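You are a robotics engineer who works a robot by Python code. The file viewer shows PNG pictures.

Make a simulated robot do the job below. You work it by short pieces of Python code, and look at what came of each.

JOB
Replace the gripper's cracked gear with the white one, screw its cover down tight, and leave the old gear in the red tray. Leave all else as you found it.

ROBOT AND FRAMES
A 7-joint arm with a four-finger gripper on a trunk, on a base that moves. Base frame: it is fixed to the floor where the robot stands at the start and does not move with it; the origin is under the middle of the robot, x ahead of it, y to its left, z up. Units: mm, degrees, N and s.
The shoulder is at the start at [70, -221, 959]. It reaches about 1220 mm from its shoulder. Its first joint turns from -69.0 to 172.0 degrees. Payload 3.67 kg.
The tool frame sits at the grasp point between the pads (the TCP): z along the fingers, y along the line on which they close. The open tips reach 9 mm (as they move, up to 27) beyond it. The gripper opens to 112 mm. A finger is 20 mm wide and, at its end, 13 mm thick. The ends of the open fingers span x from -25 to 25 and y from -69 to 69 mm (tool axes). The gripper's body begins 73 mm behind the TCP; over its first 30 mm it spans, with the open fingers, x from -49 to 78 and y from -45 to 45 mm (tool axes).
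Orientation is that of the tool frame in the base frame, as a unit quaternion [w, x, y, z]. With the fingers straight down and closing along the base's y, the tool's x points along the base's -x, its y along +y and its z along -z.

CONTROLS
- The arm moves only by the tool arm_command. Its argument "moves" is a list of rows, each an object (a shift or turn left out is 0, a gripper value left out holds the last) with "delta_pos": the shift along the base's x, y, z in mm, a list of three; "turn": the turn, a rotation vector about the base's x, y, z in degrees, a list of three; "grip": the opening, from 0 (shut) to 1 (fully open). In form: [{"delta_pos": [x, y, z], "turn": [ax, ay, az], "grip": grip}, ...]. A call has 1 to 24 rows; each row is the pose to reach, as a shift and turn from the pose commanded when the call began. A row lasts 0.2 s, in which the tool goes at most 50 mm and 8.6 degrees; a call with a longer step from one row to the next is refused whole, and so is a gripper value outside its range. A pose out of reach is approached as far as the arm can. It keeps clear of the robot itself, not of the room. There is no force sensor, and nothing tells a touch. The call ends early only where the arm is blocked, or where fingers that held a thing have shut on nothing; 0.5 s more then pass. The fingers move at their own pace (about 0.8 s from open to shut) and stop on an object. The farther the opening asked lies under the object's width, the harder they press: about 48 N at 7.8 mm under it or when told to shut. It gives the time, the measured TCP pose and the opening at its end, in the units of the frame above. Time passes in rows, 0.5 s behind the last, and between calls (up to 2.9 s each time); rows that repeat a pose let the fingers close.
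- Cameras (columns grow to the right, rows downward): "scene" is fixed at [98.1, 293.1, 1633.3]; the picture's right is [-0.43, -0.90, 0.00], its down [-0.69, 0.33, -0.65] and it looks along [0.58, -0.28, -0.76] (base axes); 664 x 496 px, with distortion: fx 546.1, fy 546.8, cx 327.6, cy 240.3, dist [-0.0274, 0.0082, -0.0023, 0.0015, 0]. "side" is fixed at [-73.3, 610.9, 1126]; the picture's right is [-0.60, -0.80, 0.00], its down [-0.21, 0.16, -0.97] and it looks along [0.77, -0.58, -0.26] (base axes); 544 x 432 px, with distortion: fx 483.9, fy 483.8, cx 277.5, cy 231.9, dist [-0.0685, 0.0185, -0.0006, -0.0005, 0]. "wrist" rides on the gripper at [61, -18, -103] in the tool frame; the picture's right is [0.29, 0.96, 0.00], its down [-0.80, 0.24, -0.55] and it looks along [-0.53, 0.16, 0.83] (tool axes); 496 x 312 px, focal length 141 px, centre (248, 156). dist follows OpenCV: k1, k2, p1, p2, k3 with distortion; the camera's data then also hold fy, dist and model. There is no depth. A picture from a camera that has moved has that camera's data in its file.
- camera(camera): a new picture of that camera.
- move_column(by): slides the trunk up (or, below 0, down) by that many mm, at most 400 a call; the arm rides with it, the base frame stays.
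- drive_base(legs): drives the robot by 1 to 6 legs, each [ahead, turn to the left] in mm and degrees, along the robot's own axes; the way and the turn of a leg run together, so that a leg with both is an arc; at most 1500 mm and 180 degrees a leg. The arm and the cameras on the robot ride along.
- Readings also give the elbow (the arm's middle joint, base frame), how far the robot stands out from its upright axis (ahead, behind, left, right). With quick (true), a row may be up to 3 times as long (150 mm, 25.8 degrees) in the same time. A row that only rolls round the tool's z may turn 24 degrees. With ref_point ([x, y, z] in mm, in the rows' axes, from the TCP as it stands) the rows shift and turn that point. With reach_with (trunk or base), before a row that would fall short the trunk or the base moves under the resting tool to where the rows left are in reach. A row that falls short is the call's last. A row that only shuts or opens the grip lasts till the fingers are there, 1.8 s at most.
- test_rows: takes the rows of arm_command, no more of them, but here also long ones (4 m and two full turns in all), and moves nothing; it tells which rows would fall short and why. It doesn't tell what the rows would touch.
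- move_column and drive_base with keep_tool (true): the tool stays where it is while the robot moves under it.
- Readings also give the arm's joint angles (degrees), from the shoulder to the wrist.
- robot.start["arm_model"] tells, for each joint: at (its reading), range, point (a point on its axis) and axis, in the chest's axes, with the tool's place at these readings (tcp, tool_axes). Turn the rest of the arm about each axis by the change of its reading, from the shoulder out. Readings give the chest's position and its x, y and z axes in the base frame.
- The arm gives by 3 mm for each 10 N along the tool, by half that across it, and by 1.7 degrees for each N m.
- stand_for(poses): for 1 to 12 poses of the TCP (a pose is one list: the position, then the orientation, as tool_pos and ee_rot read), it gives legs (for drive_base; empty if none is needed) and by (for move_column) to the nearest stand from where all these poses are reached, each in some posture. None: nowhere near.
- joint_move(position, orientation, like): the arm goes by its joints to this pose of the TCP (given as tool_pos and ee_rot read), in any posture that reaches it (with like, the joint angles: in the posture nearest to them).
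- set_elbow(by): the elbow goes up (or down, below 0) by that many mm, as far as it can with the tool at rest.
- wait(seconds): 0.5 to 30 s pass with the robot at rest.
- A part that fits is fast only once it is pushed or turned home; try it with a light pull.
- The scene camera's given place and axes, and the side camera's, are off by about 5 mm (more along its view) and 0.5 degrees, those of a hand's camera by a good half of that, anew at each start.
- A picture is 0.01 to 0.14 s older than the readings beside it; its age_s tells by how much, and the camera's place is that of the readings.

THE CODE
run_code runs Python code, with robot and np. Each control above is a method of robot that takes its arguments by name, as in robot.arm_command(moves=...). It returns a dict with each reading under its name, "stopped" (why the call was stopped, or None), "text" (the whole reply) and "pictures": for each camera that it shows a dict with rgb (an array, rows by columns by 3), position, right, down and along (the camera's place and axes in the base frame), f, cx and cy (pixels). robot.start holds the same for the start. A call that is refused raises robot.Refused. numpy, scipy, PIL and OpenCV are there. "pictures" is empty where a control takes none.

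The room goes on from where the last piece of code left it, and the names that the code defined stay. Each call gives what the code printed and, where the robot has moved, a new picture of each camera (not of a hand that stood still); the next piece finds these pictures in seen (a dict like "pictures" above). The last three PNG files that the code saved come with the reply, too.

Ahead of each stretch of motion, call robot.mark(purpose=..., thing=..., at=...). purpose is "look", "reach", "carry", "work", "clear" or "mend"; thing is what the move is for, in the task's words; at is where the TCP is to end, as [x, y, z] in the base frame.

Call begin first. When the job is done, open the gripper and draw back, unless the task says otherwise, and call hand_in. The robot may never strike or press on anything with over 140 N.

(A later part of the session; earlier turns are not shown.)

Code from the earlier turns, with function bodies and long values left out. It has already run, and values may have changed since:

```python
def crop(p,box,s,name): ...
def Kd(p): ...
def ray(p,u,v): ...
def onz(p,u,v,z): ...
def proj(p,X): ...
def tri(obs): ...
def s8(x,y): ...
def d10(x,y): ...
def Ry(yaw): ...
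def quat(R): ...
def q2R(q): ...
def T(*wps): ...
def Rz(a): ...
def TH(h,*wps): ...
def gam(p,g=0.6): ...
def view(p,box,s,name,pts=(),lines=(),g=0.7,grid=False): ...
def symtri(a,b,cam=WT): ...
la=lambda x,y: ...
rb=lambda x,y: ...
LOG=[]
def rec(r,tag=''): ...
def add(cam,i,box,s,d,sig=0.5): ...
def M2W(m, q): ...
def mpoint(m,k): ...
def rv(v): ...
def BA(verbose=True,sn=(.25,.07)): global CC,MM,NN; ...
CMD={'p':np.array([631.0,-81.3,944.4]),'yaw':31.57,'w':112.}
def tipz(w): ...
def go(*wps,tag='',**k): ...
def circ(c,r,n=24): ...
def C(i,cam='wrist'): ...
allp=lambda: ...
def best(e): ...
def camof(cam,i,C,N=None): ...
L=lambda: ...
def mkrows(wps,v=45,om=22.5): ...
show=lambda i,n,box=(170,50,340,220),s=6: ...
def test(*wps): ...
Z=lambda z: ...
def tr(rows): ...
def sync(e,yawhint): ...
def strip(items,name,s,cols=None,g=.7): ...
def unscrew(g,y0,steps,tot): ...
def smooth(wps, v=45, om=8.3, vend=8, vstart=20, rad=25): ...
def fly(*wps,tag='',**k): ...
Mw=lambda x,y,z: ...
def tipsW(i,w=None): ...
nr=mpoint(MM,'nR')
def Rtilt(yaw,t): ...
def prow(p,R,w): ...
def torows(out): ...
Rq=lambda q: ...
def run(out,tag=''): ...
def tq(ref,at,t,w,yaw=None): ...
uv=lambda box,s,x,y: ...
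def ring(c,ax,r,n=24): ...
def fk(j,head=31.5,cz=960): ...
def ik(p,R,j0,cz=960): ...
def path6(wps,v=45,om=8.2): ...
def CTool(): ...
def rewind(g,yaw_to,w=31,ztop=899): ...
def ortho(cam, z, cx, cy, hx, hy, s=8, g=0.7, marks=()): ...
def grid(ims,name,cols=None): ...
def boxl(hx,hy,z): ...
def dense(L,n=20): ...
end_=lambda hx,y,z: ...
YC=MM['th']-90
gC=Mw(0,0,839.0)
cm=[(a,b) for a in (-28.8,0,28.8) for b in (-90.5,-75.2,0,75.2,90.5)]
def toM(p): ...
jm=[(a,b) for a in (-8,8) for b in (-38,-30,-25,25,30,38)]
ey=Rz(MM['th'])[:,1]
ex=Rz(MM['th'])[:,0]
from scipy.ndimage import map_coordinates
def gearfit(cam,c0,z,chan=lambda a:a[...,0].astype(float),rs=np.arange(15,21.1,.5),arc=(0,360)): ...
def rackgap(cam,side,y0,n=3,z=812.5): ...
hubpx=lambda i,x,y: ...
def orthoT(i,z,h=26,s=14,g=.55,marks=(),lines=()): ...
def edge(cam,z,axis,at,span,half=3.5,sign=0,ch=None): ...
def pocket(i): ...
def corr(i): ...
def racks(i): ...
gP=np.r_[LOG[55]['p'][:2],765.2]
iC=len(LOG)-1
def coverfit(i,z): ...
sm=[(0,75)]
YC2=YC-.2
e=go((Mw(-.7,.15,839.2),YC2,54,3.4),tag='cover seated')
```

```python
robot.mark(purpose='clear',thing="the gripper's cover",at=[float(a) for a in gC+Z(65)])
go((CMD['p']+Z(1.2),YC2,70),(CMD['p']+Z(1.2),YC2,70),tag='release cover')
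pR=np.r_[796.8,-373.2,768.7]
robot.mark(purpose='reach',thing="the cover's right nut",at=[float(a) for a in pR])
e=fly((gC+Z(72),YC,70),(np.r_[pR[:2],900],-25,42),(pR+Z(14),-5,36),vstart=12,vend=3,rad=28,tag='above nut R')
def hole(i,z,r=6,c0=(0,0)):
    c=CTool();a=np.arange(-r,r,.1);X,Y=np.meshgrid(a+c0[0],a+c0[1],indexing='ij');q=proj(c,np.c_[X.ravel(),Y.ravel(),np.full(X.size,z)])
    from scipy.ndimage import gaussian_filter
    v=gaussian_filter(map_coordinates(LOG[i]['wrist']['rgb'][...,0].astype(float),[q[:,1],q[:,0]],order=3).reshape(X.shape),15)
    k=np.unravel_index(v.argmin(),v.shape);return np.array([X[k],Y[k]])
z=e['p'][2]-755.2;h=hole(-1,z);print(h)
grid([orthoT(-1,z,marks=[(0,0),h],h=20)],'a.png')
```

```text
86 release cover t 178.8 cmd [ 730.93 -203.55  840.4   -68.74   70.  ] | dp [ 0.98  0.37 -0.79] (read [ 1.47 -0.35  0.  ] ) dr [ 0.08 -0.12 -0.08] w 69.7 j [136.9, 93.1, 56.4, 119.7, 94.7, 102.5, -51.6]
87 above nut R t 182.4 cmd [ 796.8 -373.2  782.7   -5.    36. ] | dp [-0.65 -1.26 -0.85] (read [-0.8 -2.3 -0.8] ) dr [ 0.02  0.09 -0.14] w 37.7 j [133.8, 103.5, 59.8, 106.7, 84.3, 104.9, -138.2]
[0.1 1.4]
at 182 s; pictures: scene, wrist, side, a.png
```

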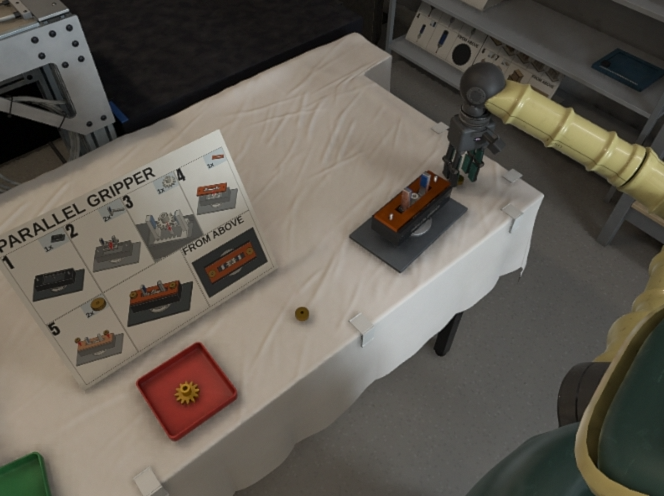

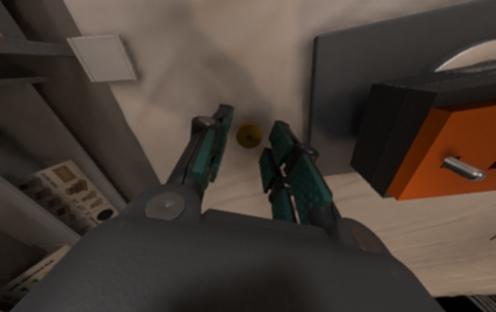

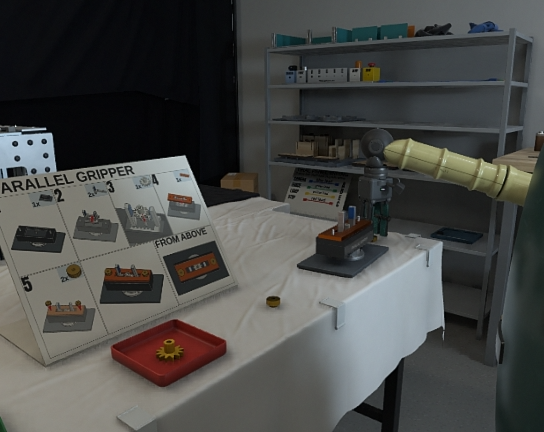

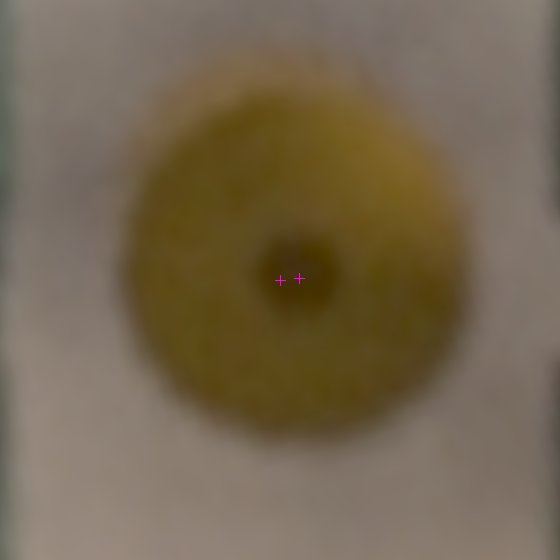

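```python
g=pR+LOG[-1]['R']@[.1,.9,0]+Z(.6)
e=go((g+Z(4),-5,33),(g,-5,31),(g,-5,19),tag='grip nut R');iN=len(LOG)-1
assert 21<e['w']<23.2
zN=e['p'][2]-755.2;print(zN,hole(-1,zN),hole(47,13))
robot.mark(purpose='carry',thing="the cover's right nut",at=[float(nr[0]),float(nr[1]),855])
sR=np.r_[nr[:2],0]
e=fly((np.r_[g[:2],888],12,19),(sR+Z(890),37,19),(sR+Z(870),37,19),v=32,vstart=8,vend=2,rad=18,tag='nut R above stud')
print(hole(-1,zN))
def regR(i):
    c=C(i)
    a=edge(c,749.7,1,-119.3,(-60,-10),sign=-1);b=edge(c,749.7,0,-69,(-110,-50),sign=-1)
    hx=edge(c,813.2,0,-35.5,(-85,-55),half=2.5,sign=-1)
    cx_=edge(c,813.3,0,-29,(-85,-55),half=2.5,sign=1,ch=np.array([1,0,-1.]))
    p=toM(LOG[i]['p']+LOG[i]['R']@[0,0,25]);print(i,'plate',round(b,2),round(a,2),'hous',round(hx,2),'cover',round(cx_,2),'tcp',p,'corr',p[:2]-[b+69,a+119.3],round(p[0]-hx-35.5,2))
for i in (38,40,42,44,46,47,len(LOG)-1): regR(i)
grid([ortho(C(i),813.2,-15,-80,45,45,8,marks=[(0,-75.2),(-35.5,-90)]) for i in (44,-1)],'a.png')
strip([(LOG[i]['side'],(335,185,385,240)) for i in (47,-1)],'b.png',14)
```

```text
88 grip nut R t 184.3 cmd [ 796.78 -372.29  769.3    -5.     19.  ] | dp [ 0.06  0.46 -0.63] (read [ 0.32  0.79 -0.8 ] ) dr [ 0.2   0.19 -0.02] w 21.8 j [133.3, 103.6, 58.8, 107.1, 83.9, 103.6, -137.9]
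13.467368144825741 [-1.1  0.1] [0.5 0.2]
89 nut R above stud t 187.5 cmd [ 759.14 -273.41  870.     37.     19.  ] | dp [-1.78  2.32  1.03] (read [-2.04  1.91  0.6 ] ) dr [ 0.12 -0.08 -0.2 ] w 21.8 j [136.5, 96.4, 62.6, 114.2, 93.4, 109.0, -165.6]
[-0.6  0.4]
38 plate -69.2 -120.0 hous -36.1 cover -28.6 tcp [ -0.13 -74.87 831.22] corr [  0.07 -74.17] 0.47
40 plate -69.4 -119.9 hous -36.4 cover -28.8 tcp [ -0.34 -74.97 829.45] corr [  0.06 -74.37] 0.56
42 plate -69.1 -121.0 hous -36.1 cover -28.6 tcp [  0.75 -75.99 829.9 ] corr [  0.85 -74.29] 1.35
44 plate -69.1 -119.4 hous -36.1 cover -28.7 tcp [  0.  -74.5 829.8] corr [  0.1 -74.4] 0.6
46 plate -69.1 -119.5 hous -36.1 cover -28.8 tcp [  0.03 -75.21 832.87] corr [  0.13 -75.01] 0.63
47 plate -69.1 -119.6 hous -35.8 cover -28.3 tcp [ -0.39 -76.05 849.05] corr [ -0.29 -75.75] -0.09
89 plate -69.0 -120.5 hous -36.0 cover -28.4 tcp [ -0.76 -72.34 846.03] corr [ -0.76 -71.14] -0.26
at 188 s; pictures: scene, wrist, side, a.png, b.png
```

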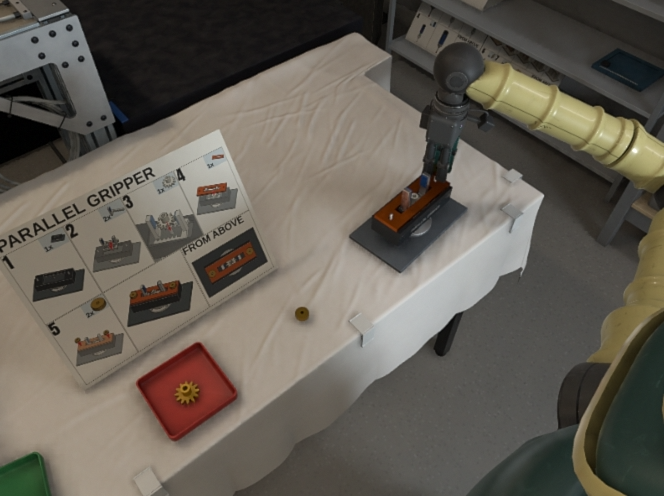

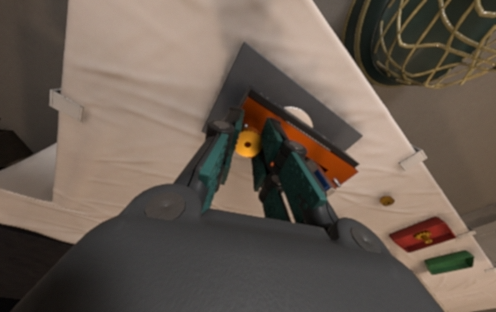

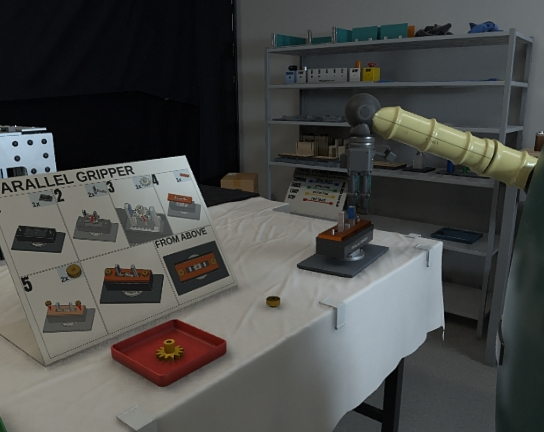

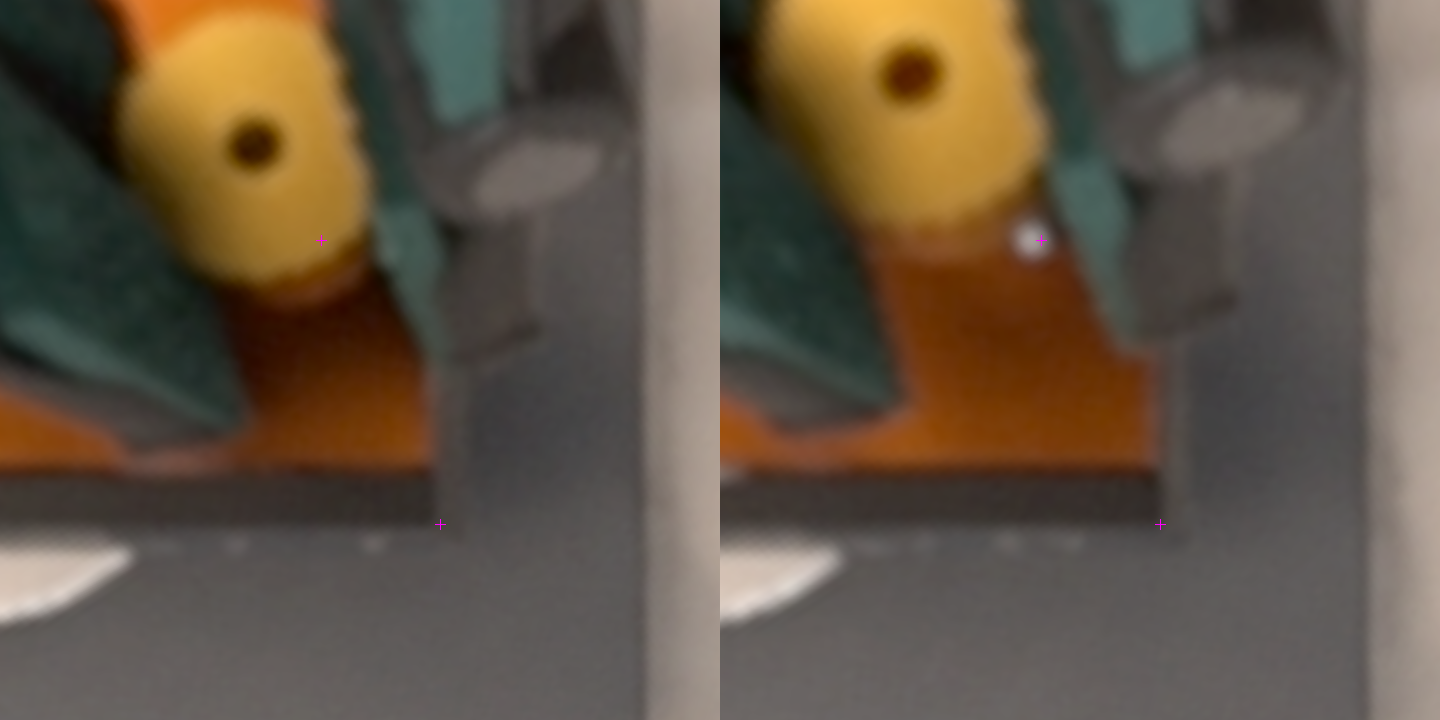

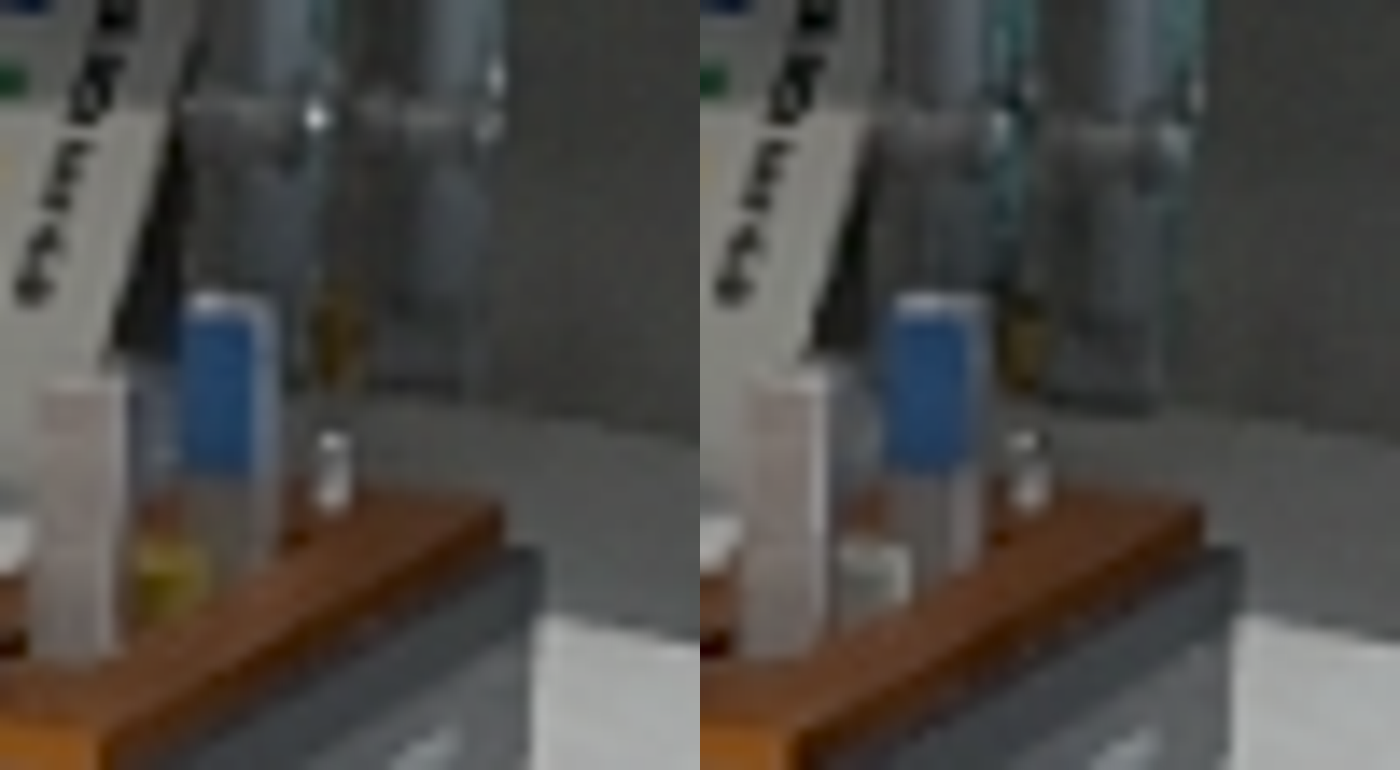

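```python
e=go((CMD['p']+.3*ex-2.6*ey-Z(3.3),37,19),tag='nut R aligned');regR(len(LOG)-1);print(hole(-1,zN))
```

```text
90 nut R aligned t 188.1 cmd [ 760.37 -275.72  866.7    37.     19.  ] | dp [-0.76 -0.72 -1.56] (read [-0.67 -0.58 -1.9 ] ) dr [ 0.31  0.01 -0.25] w 21.8 j [136.3, 96.9, 62.4, 113.9, 93.0, 108.8, -166.3]
90 plate -69.1 -120.3 hous -36.2 cover -28.6 tcp [ -0.63 -78.05 840.14] corr [ -0.53 -77.05] 0.07
[-0.6  0.4]
at 188 s; pictures: scene, wrist, side
```

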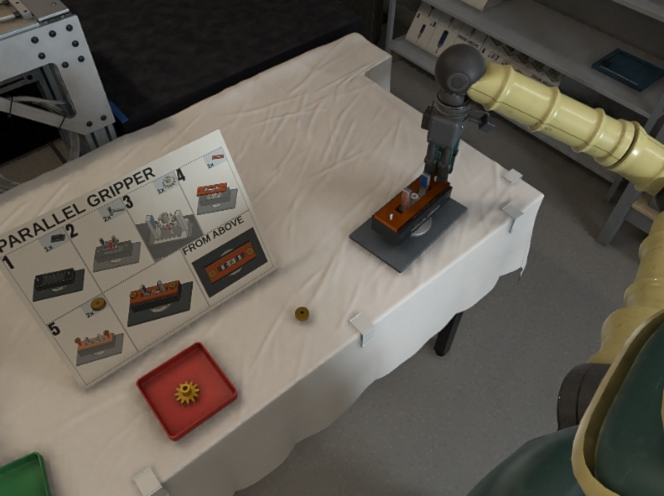

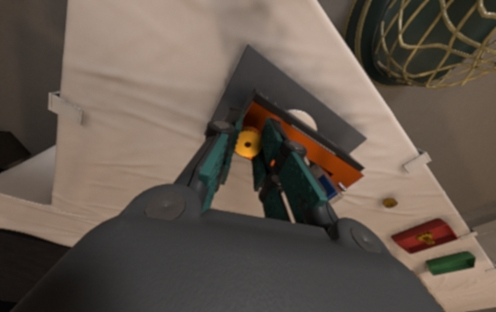

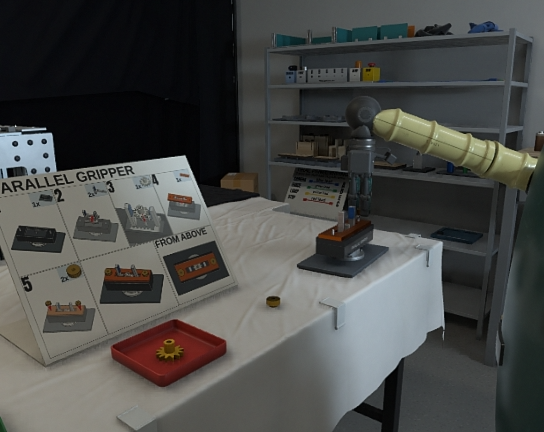

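```python
e=go((CMD['p']+.2*ex+2.2*ey+Z(.8),37,19,1.3),tag='nut R aligned');regR(len(LOG)-1);print(hole(-1,zN))
```

```text
91 nut R aligned t 189.6 cmd [ 759.76 -273.6   867.5    37.     19.  ] | dp [ 1.24 -2.18 -1.43] (read [ 1.64 -2.9  -1.3 ] ) dr [ 0.32  0.08 -0.26] w 21.8 j [136.3, 96.8, 62.3, 113.7, 93.0, 108.7, -166.4]
91 plate -68.5 -120.6 hous -35.4 cover -27.8 tcp [  0.87 -77.93 841.07] corr [  0.37 -76.63] 0.77
[-0.6  0.4]
at 190 s; pictures: scene, wrist, side
```

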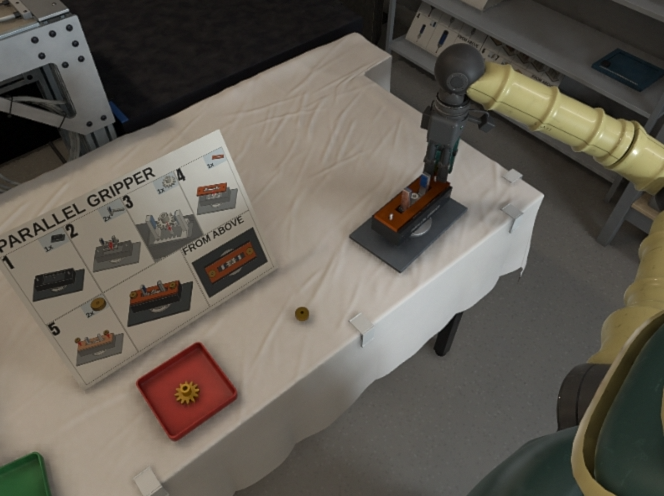

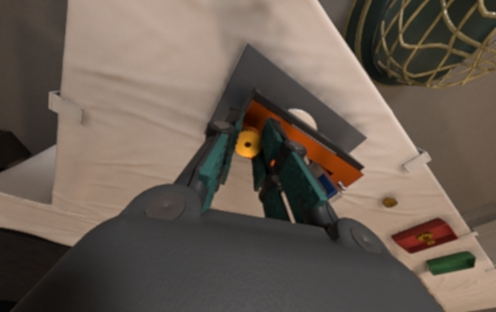

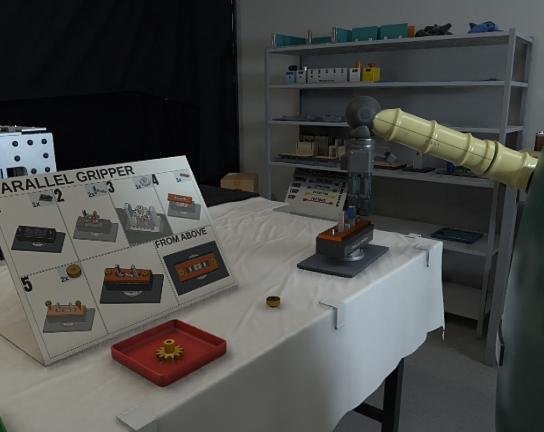

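```python
e=go((CMD['p']-.4*ex+1.6*ey-Z(.3),37,19),tag='nut R aligned');regR(len(LOG)-1)
for i in (87,88,89,90,91,92): print([l for l in LOG[i]['text'].split('\n') if l.startswith('chest')])
```

```text
92 nut R aligned t 190.7 cmd [ 758.8  -272.26  867.2    37.     19.  ] | dp [-0.98 -0.88 -1.65] (read [-1.2  -0.84 -1.3 ] ) dr [ 0.25  0.04 -0.24] w 21.8 j [136.3, 96.9, 62.3, 113.9, 93.0, 108.6, -166.2]
92 plate -69.5 -119.7 hous -36.5 cover -29.0 tcp [ -1.11 -74.35 840.55] corr [ -0.61 -73.95] -0.11
['chest position: [2.6, -4.5, 965.9]', 'chest axes: [[0.8522, 0.5233, 0.0], [-0.5232, 0.8522, 0.0066], [0.0035, -0.0056, 1.0]]']
['chest position: [5.5, -8.4, 967.1]', 'chest axes: [[0.8522, 0.5233, -0.0001], [-0.5232, 0.8521, 0.0097], [0.0052, -0.0082, 1.0]]']
['chest position: [1.7, -0.8, 965.0]', 'chest axes: [[0.8522, 0.5233, -0.0002], [-0.5233, 0.8522, 0.0024], [0.0014, -0.0019, 1.0]]']
['chest position: [2.7, -1.7, 966.2]', 'chest axes: [[0.8522, 0.5232, -0.0002], [-0.5232, 0.8522, 0.0036], [0.002, -0.003, 1.0]]']
['chest position: [1.1, -2.9, 965.1]', 'chest axes: [[0.8522, 0.5232, -0.0002], [-0.5232, 0.8522, 0.0026], [0.0015, -0.0021, 1.0]]']
['chest position: [0.6, -0.1, 965.4]', 'chest axes: [[0.8522, 0.5233, -0.0002], [-0.5233, 0.8522, 0.0007], [0.0005, -0.0005, 1.0]]']
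at 191 s; pictures: scene, wrist, side
```

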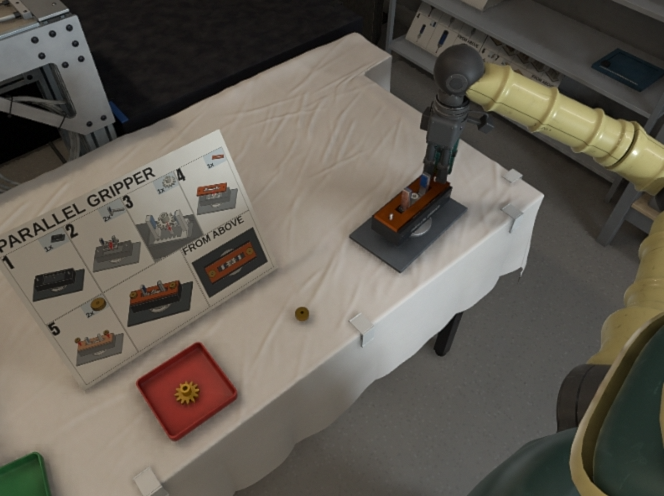

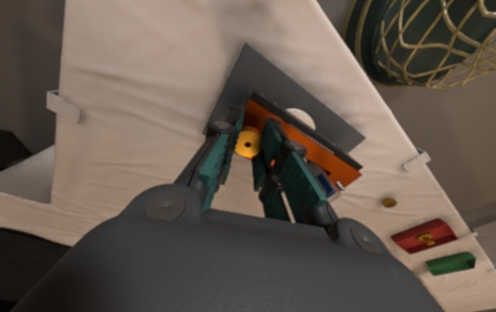

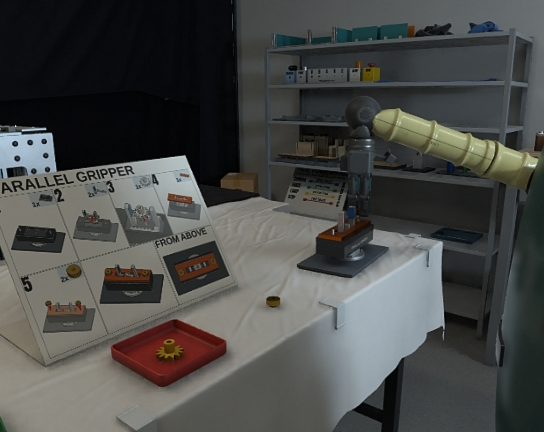

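```python
from PIL import Image
i=len(LOG)-1
def crop(i,cam,box,s,name):
    im=Image.fromarray(LOG[i][cam]['rgb']).crop(box); im=im.resize((im.width*s,im.height*s),Image.BICUBIC); im.save(name); return im
crop(i,'wrist',(0,0,496,312),2,'a.png')
crop(i,'side',(0,0,544,432),2,'b.png')
crop(i,'scene',(0,0,664,496),2,'c.png')
regR(i)
```

```text
92 plate -69.5 -119.7 hous -36.5 cover -29.0 tcp [ -1.11 -74.35 840.55] corr [ -0.61 -73.95] -0.11
at 191 s; pictures: a.png, b.png, c.png
```

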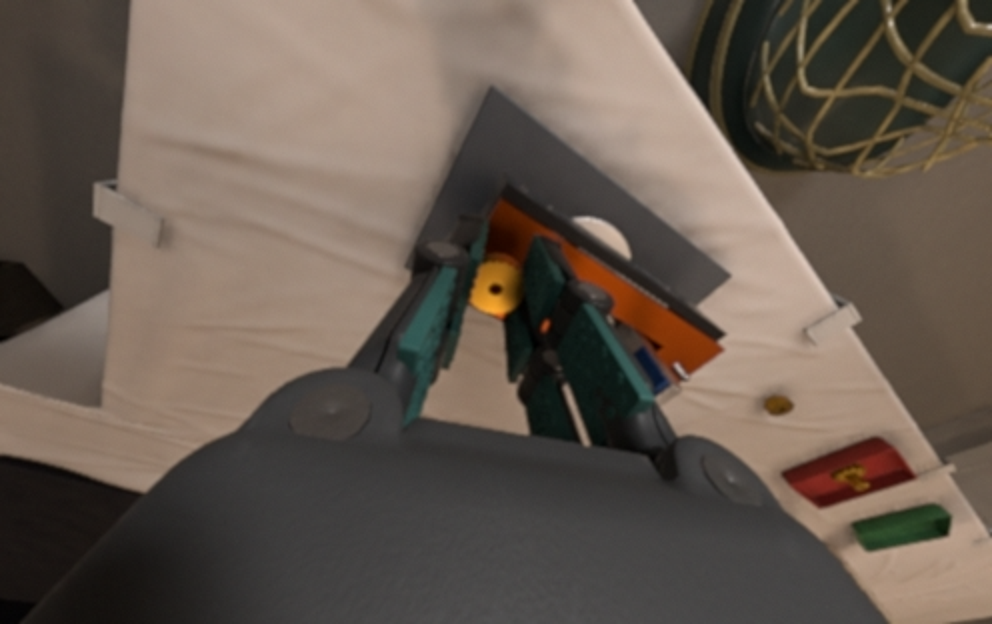

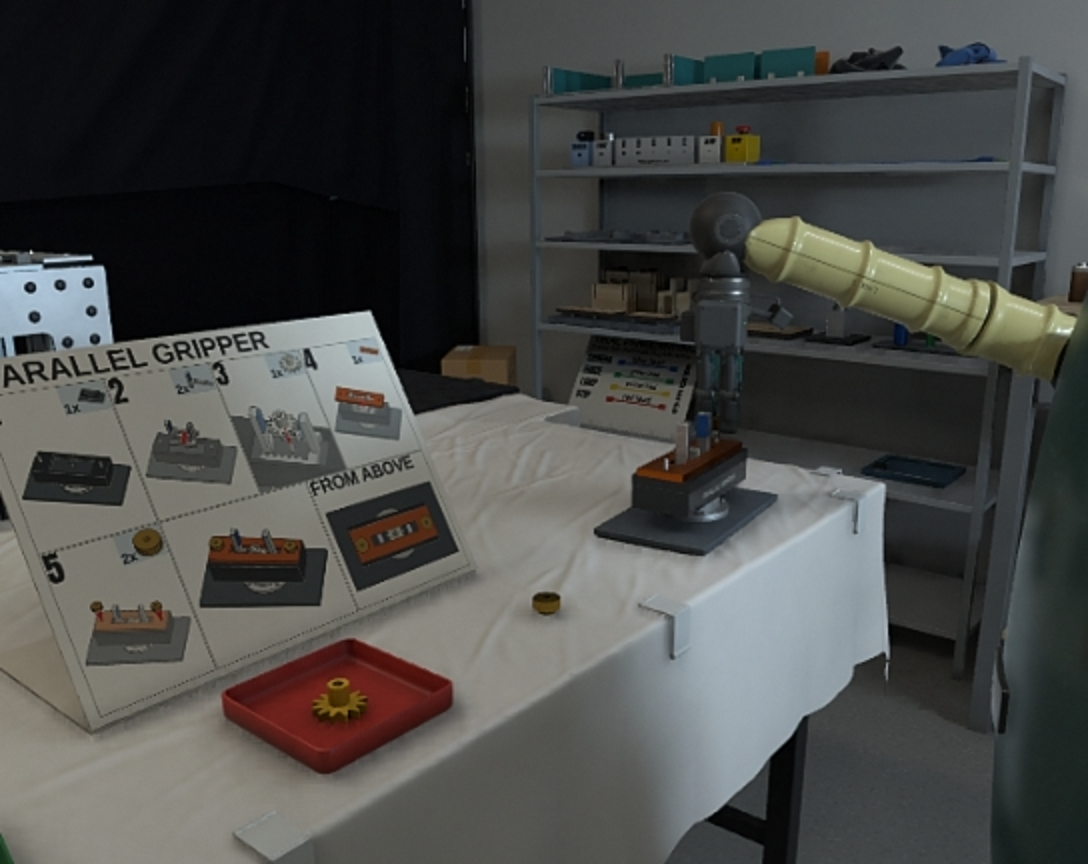

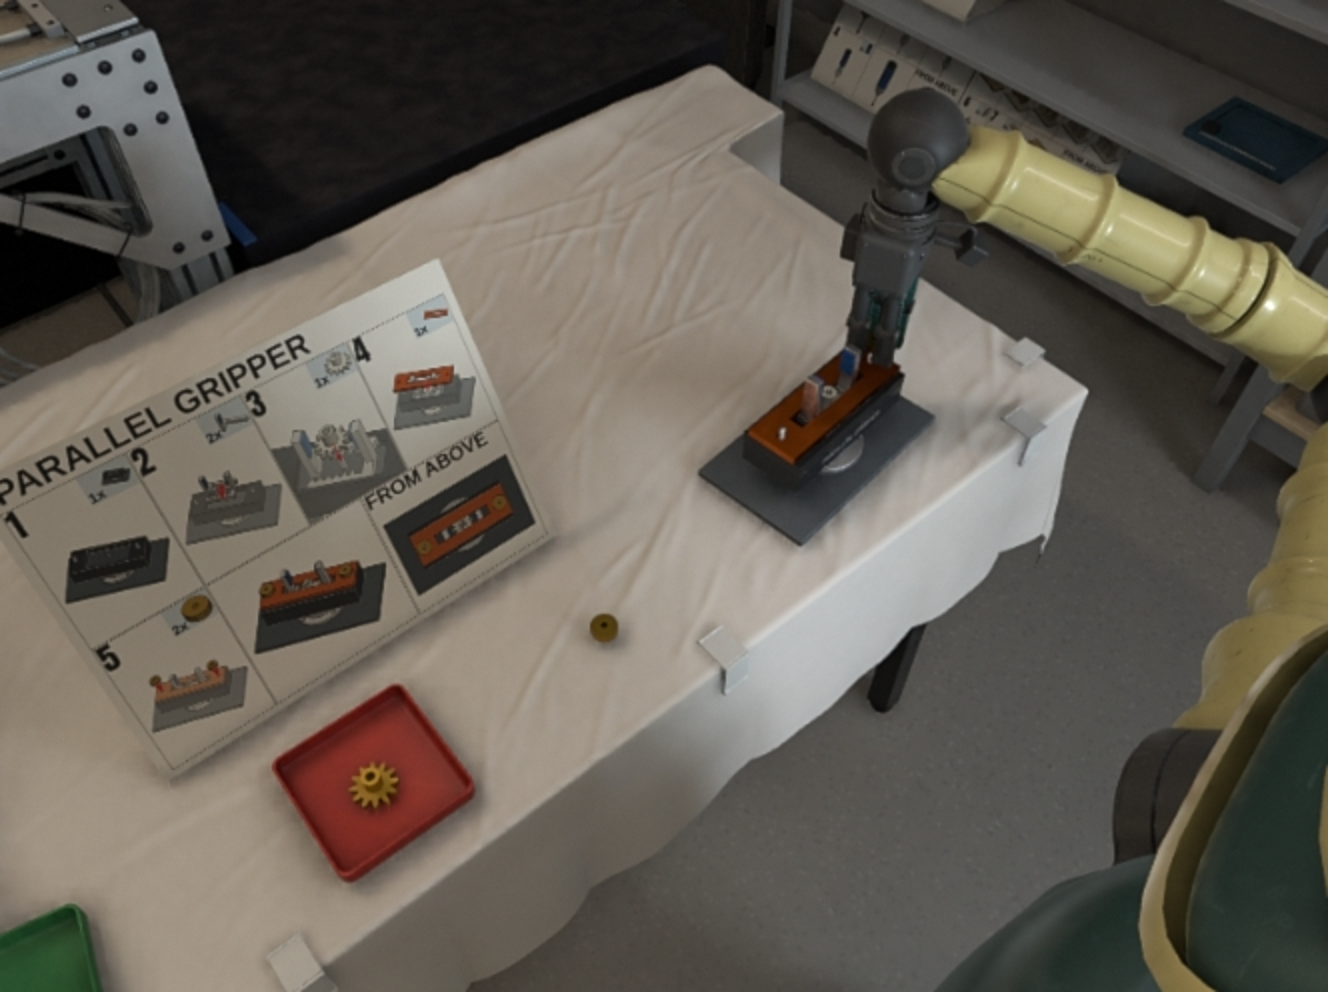

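```python
robot.mark(purpose="carry",thing="right cover nut",at=[759.3,-272.5,854])
p=CMD['p']+np.r_[0.55,-0.25,0]
e=go((p-Z(0.5),37,19),(p-Z(6.5),37,19,2.5),tag='nutR onto stud')
regR(-1); print(hole(92,13),hole(-1,13))
grid([orthoT(92,13,marks=[(0,0)]),orthoT(-1,13,marks=[(0,0)])],'a.png')
```

```text
93 nutR onto stud t 191.7 cmd [ 759.35 -272.51  860.7    37.     19.  ] | dp [-0.34  0.23 -0.98] (read [-0.35 -0.19 -0.7 ] ) dr [ 0.24 -0.02 -0.19] w 21.8 j [136.0, 96.8, 61.9, 114.0, 92.7, 108.1, -166.2]
-1 plate -69.2 -119.4 hous -36.3 cover -28.7 tcp [  0.33 -73.99 834.72] corr [  0.53 -73.89] 1.13
[-0.3  0.3] [-0.3  0.3]
at 192 s; pictures: scene, wrist, side, a.png
```

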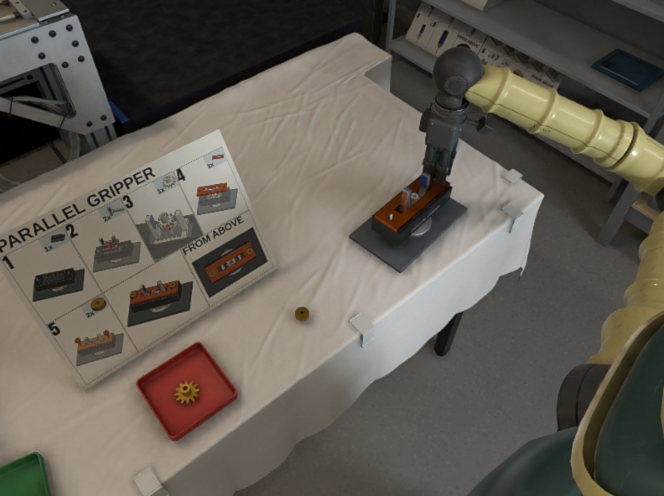

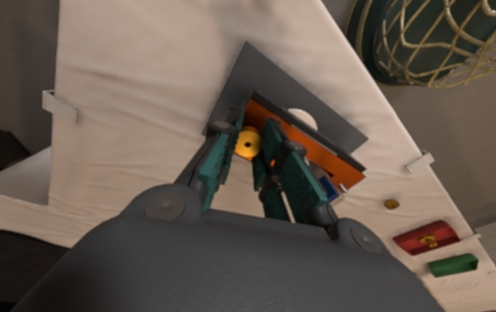

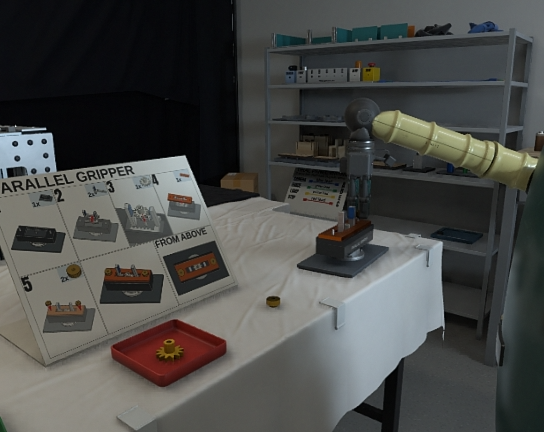

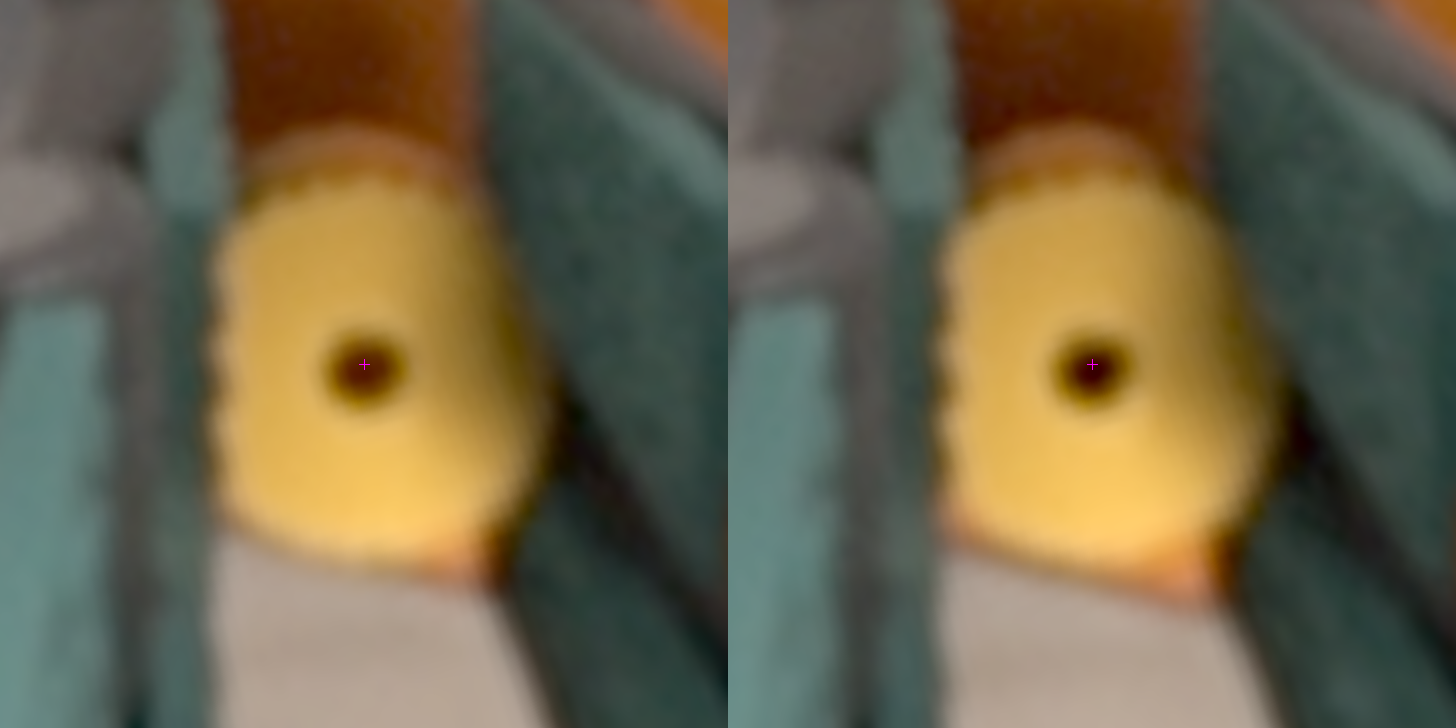

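```python
e=go((np.r_[759.25,-273.0,853.6],37,19,2.5),tag='nutR to thread')
regR(-1); print(hole(-1,13))
grid([orthoT(93,13,marks=[(0,0)]),orthoT(-1,13,marks=[(0,0)])],'a.png')
for k in range(36,56): print(k,LOG[k]['tag'],LOG[k]['cmd'],LOG[k]['dp'],LOG[k]['dr'],LOG[k]['w'])
```

```text
94 nutR to thread t 192.6 cmd [ 759.25 -273.    853.6    37.     19.  ] | dp [-0.74  0.11  0.66] (read [-1.05 -0.5   1.1 ] ) dr [0.1  0.09 0.02] w 21.8 j [135.7, 97.1, 61.5, 114.1, 92.4, 107.6, -166.7]
-1 plate -69.4 -119.4 hous -36.2 cover -28.9 tcp [ -0.43 -74.42 829.26] corr [ -0.03 -74.32] 0.27
[0.2 0.4]
36 around nut R [ 759.14 -273.41  854.   -263.     32.  ] [ 0.45 -0.96 -2.11] [ 0.09  0.43 -0.07] 31.7
37 grip nut R [ 759.14 -273.41  854.   -263.     14.  ] [-0.47  0.91  1.71] [-0.14 -0.07  0.06] 22.3
38 nut R 300 [ 759.14 -273.41  854.     37.     14.  ] [-0.24  0.28  2.22] [-0.09 -0.01  0.25] 21.9
39 rewound [ 759.14 -273.41  854.   -263.     31.  ] [ 0.26  0.03 -0.56] [0.07 0.25 0.12] 31.0
40 nut R 600 [ 759.14 -273.41  855.     37.     19.  ] [-0.27 -0.01 -0.55] [0.21 0.29 0.25] 22.1
41 rewound [ 759.14 -273.41  854.   -263.     31.  ] [ 0.84  0.56 -0.02] [0.13 0.28 0.  ] 31.1
42 nut R 900 [ 759.14 -273.41  855.     37.     19.  ] [ 1.02 -0.49 -0.1 ] [0.04 0.05 0.44] 24.2
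43 rewound [ 759.14 -273.41  854.   -263.     31.  ] [-0.12  1.02 -0.46] [ 0.02  0.14 -0.03] 31.1
44 nut R 1200 [ 759.14 -273.41  855.     37.     19.  ] [-0.19  0.7  -0.2 ] [-0.13  0.14  0.27] 22.1
45 rewound [ 759.14 -273.41  854.   -265.     31.  ] [ 1.15 -0.08 -0.83] [-0.02 -0.09 -0.1 ] 31.1
46 nut R 1506 [ 759.14 -273.41  859.     41.     19.  ] [ 0.11 -0.08 -1.13] [0.14 0.16 0.16] 22.0
47 nut R lifted [ 759.14 -273.41  874.     41.     19.  ] [ 0.01 -0.98  0.05] [0.08 0.12 0.02] 22.0
48 nut R down [ 797.49 -370.96  768.    -15.     19.  ] [-0.83 -2.28  1.14] [-0.01  0.29  0.09] 22.0
49 release nut R [ 797.49 -370.96  768.    -15.     38.  ] [-0.56 -2.12  1.33] [0.05 0.21 0.1 ] 37.8
50 around cover [ 731.64 -203.44  842.    -68.54   68.  ] [-0.74 -0.9   0.84] [-0.03  0.09  0.  ] 68.0
51 grip cover [ 731.64 -203.44  839.    -68.54   54.  ] [ 1.2  -0.17  0.9 ] [ 0.    0.14 -0.02] 57.9
52 cover up 12 [ 731.64 -203.44  851.    -68.54   54.  ] [-0.52  0.48  0.22] [ 0.01  0.22 -0.03] 57.9
53 cover clear [ 731.64 -203.44  899.    -68.54   54.  ] [ 0.77 -0.39 -0.76] [ 0.03  0.13 -0.  ] 57.9
54 cover down [ 863.79 -151.49  766.4   -68.54   54.  ] [ 0.54  0.65 -1.01] [-0.1   0.    0.02] 57.9
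55 release cover [ 863.79 -151.49  766.4   -68.54   70.  ] [ 0.45 -0.02 -1.84] [0.03 0.07 0.07] 69.6
at 193 s; pictures: scene, wrist, side, a.png
```

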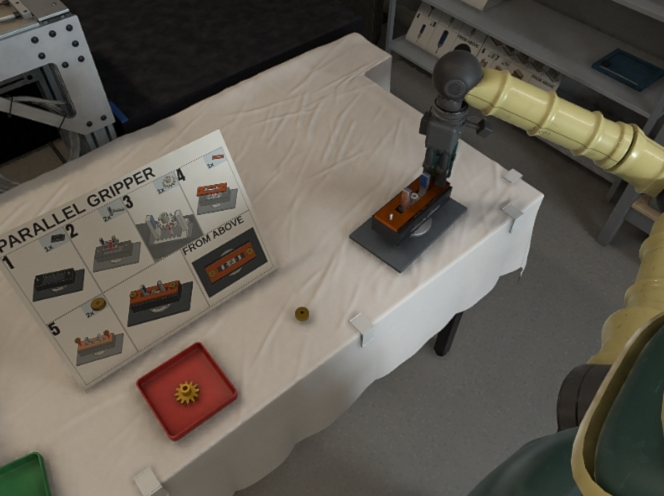

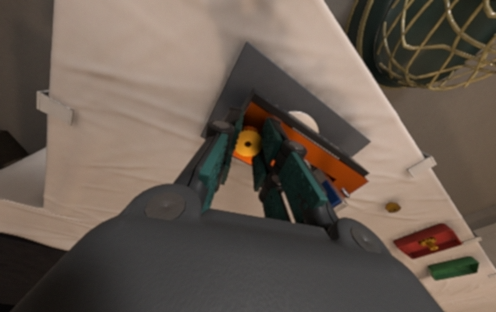

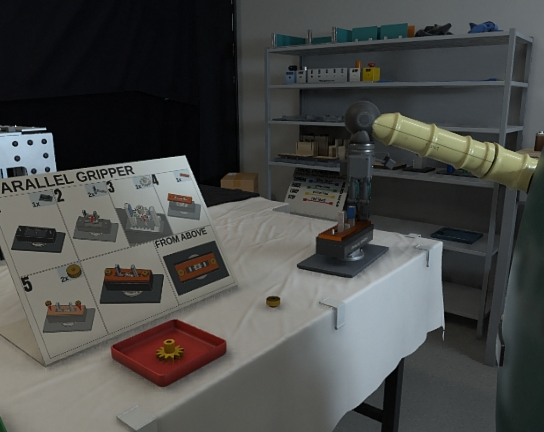

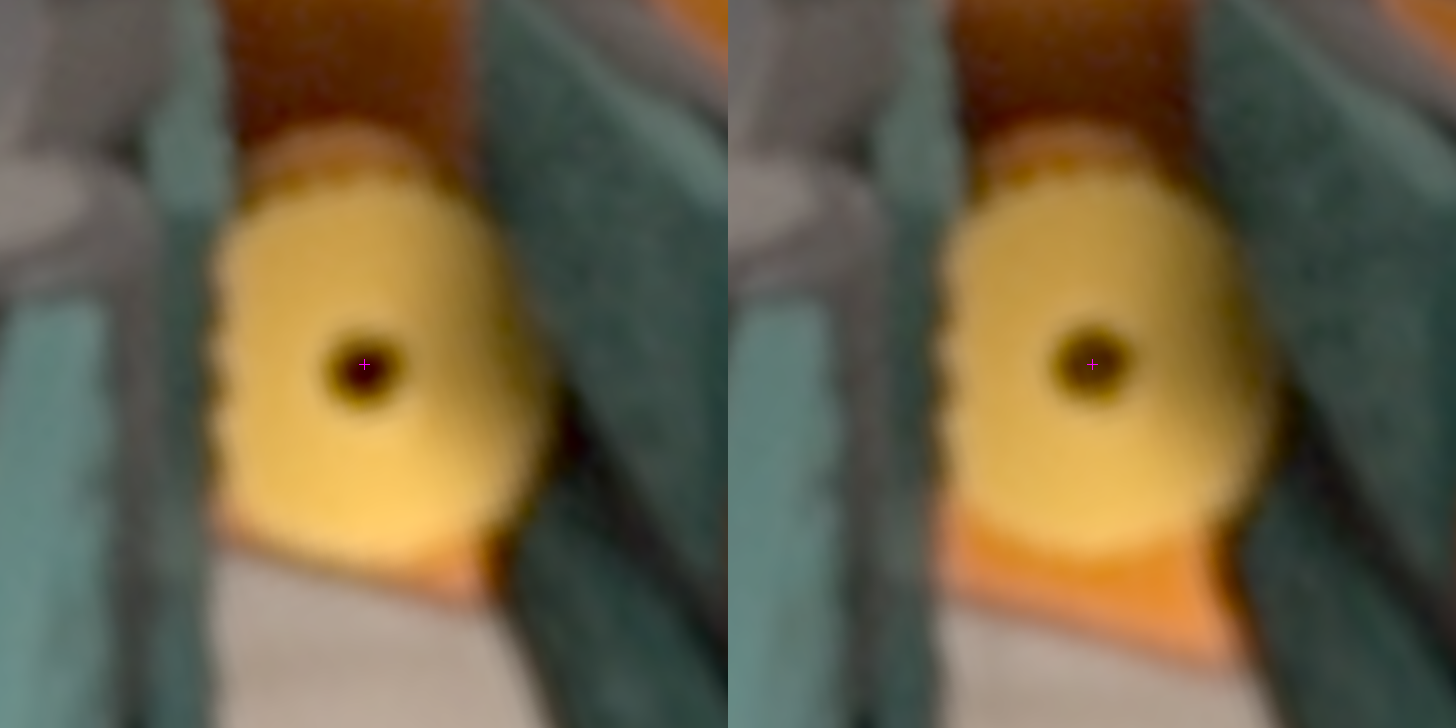

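```python
gR2=np.r_[759.2,-273.3,853.8]
robot.mark(purpose="work",thing="right cover nut",at=gR2.tolist())
e=go((gR2,29,19),(gR2,-263,19),tag='nutR in 300')
print(hole(-1,13))
grid([orthoT(94,13,marks=[(0,0)]),orthoT(-1,13,marks=[(0,0)])],'a.png')
```

```text
95 nutR in 300 t 195.8 cmd [ 759.2 -273.3  853.8 -263.    19. ] | dp [ 0.29  0.38 -0.27] (read [-0.2 -0.1 -0.1] ) dr [ 0.13  0.07 -0.13] w 21.8 j [136.8, 97.3, 60.5, 114.2, 92.1, 107.7, 133.4]
[0.3 0.9]
at 196 s; pictures: scene, wrist, side, a.png
```

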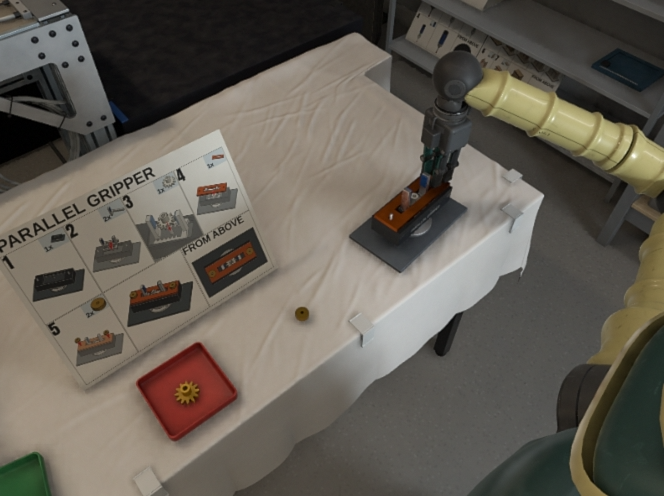

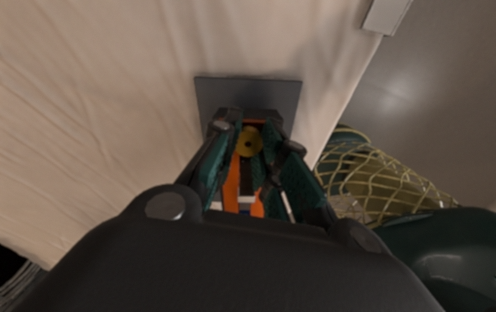

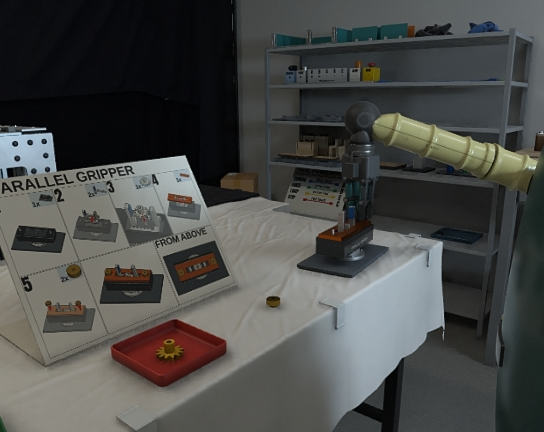

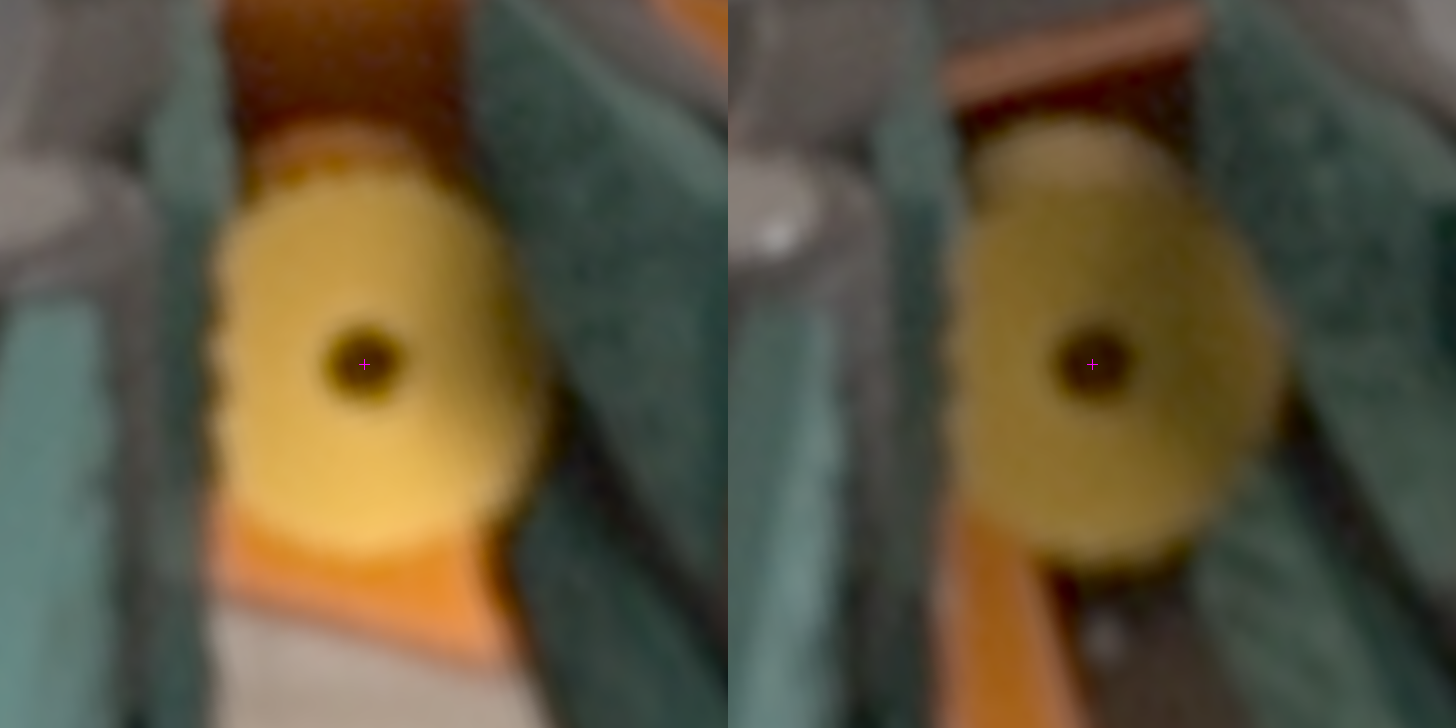

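```python
g=np.r_[759.14,-273.35,855.0]
robot.mark(purpose="work",thing="right cover nut",at=g.tolist())
e=run(rewind(g,37),'rewound')
regR(-1)
zt=e['p'][2]-840.2
print(hole(-1,zt),zt)
grid([orthoT(-1,zt,marks=[(0,0)]),orthoT(44,LOG[44]['p'][2]-840.2,marks=[(0,0)])],'a.png')
```

```text
96 rewound t 200.8 cmd [ 759.14 -273.35  855.     37.     31.  ] | dp [-0.64  1.09  0.3 ] (read [-0.44  1.25  0.4 ] ) dr [ 0.11  0.15 -0.06] w 30.8 j [135.7, 97.1, 61.8, 114.2, 92.5, 107.9, -166.5]
-1 plate -68.2 -119.2 hous -35.1 cover -27.6 tcp [ -0.23 -73.81 830.3 ] corr [ -1.03 -73.91] -0.63
[-0.8 -0.8] 15.09934087394322
at 201 s; pictures: scene, wrist, side, a.png
```

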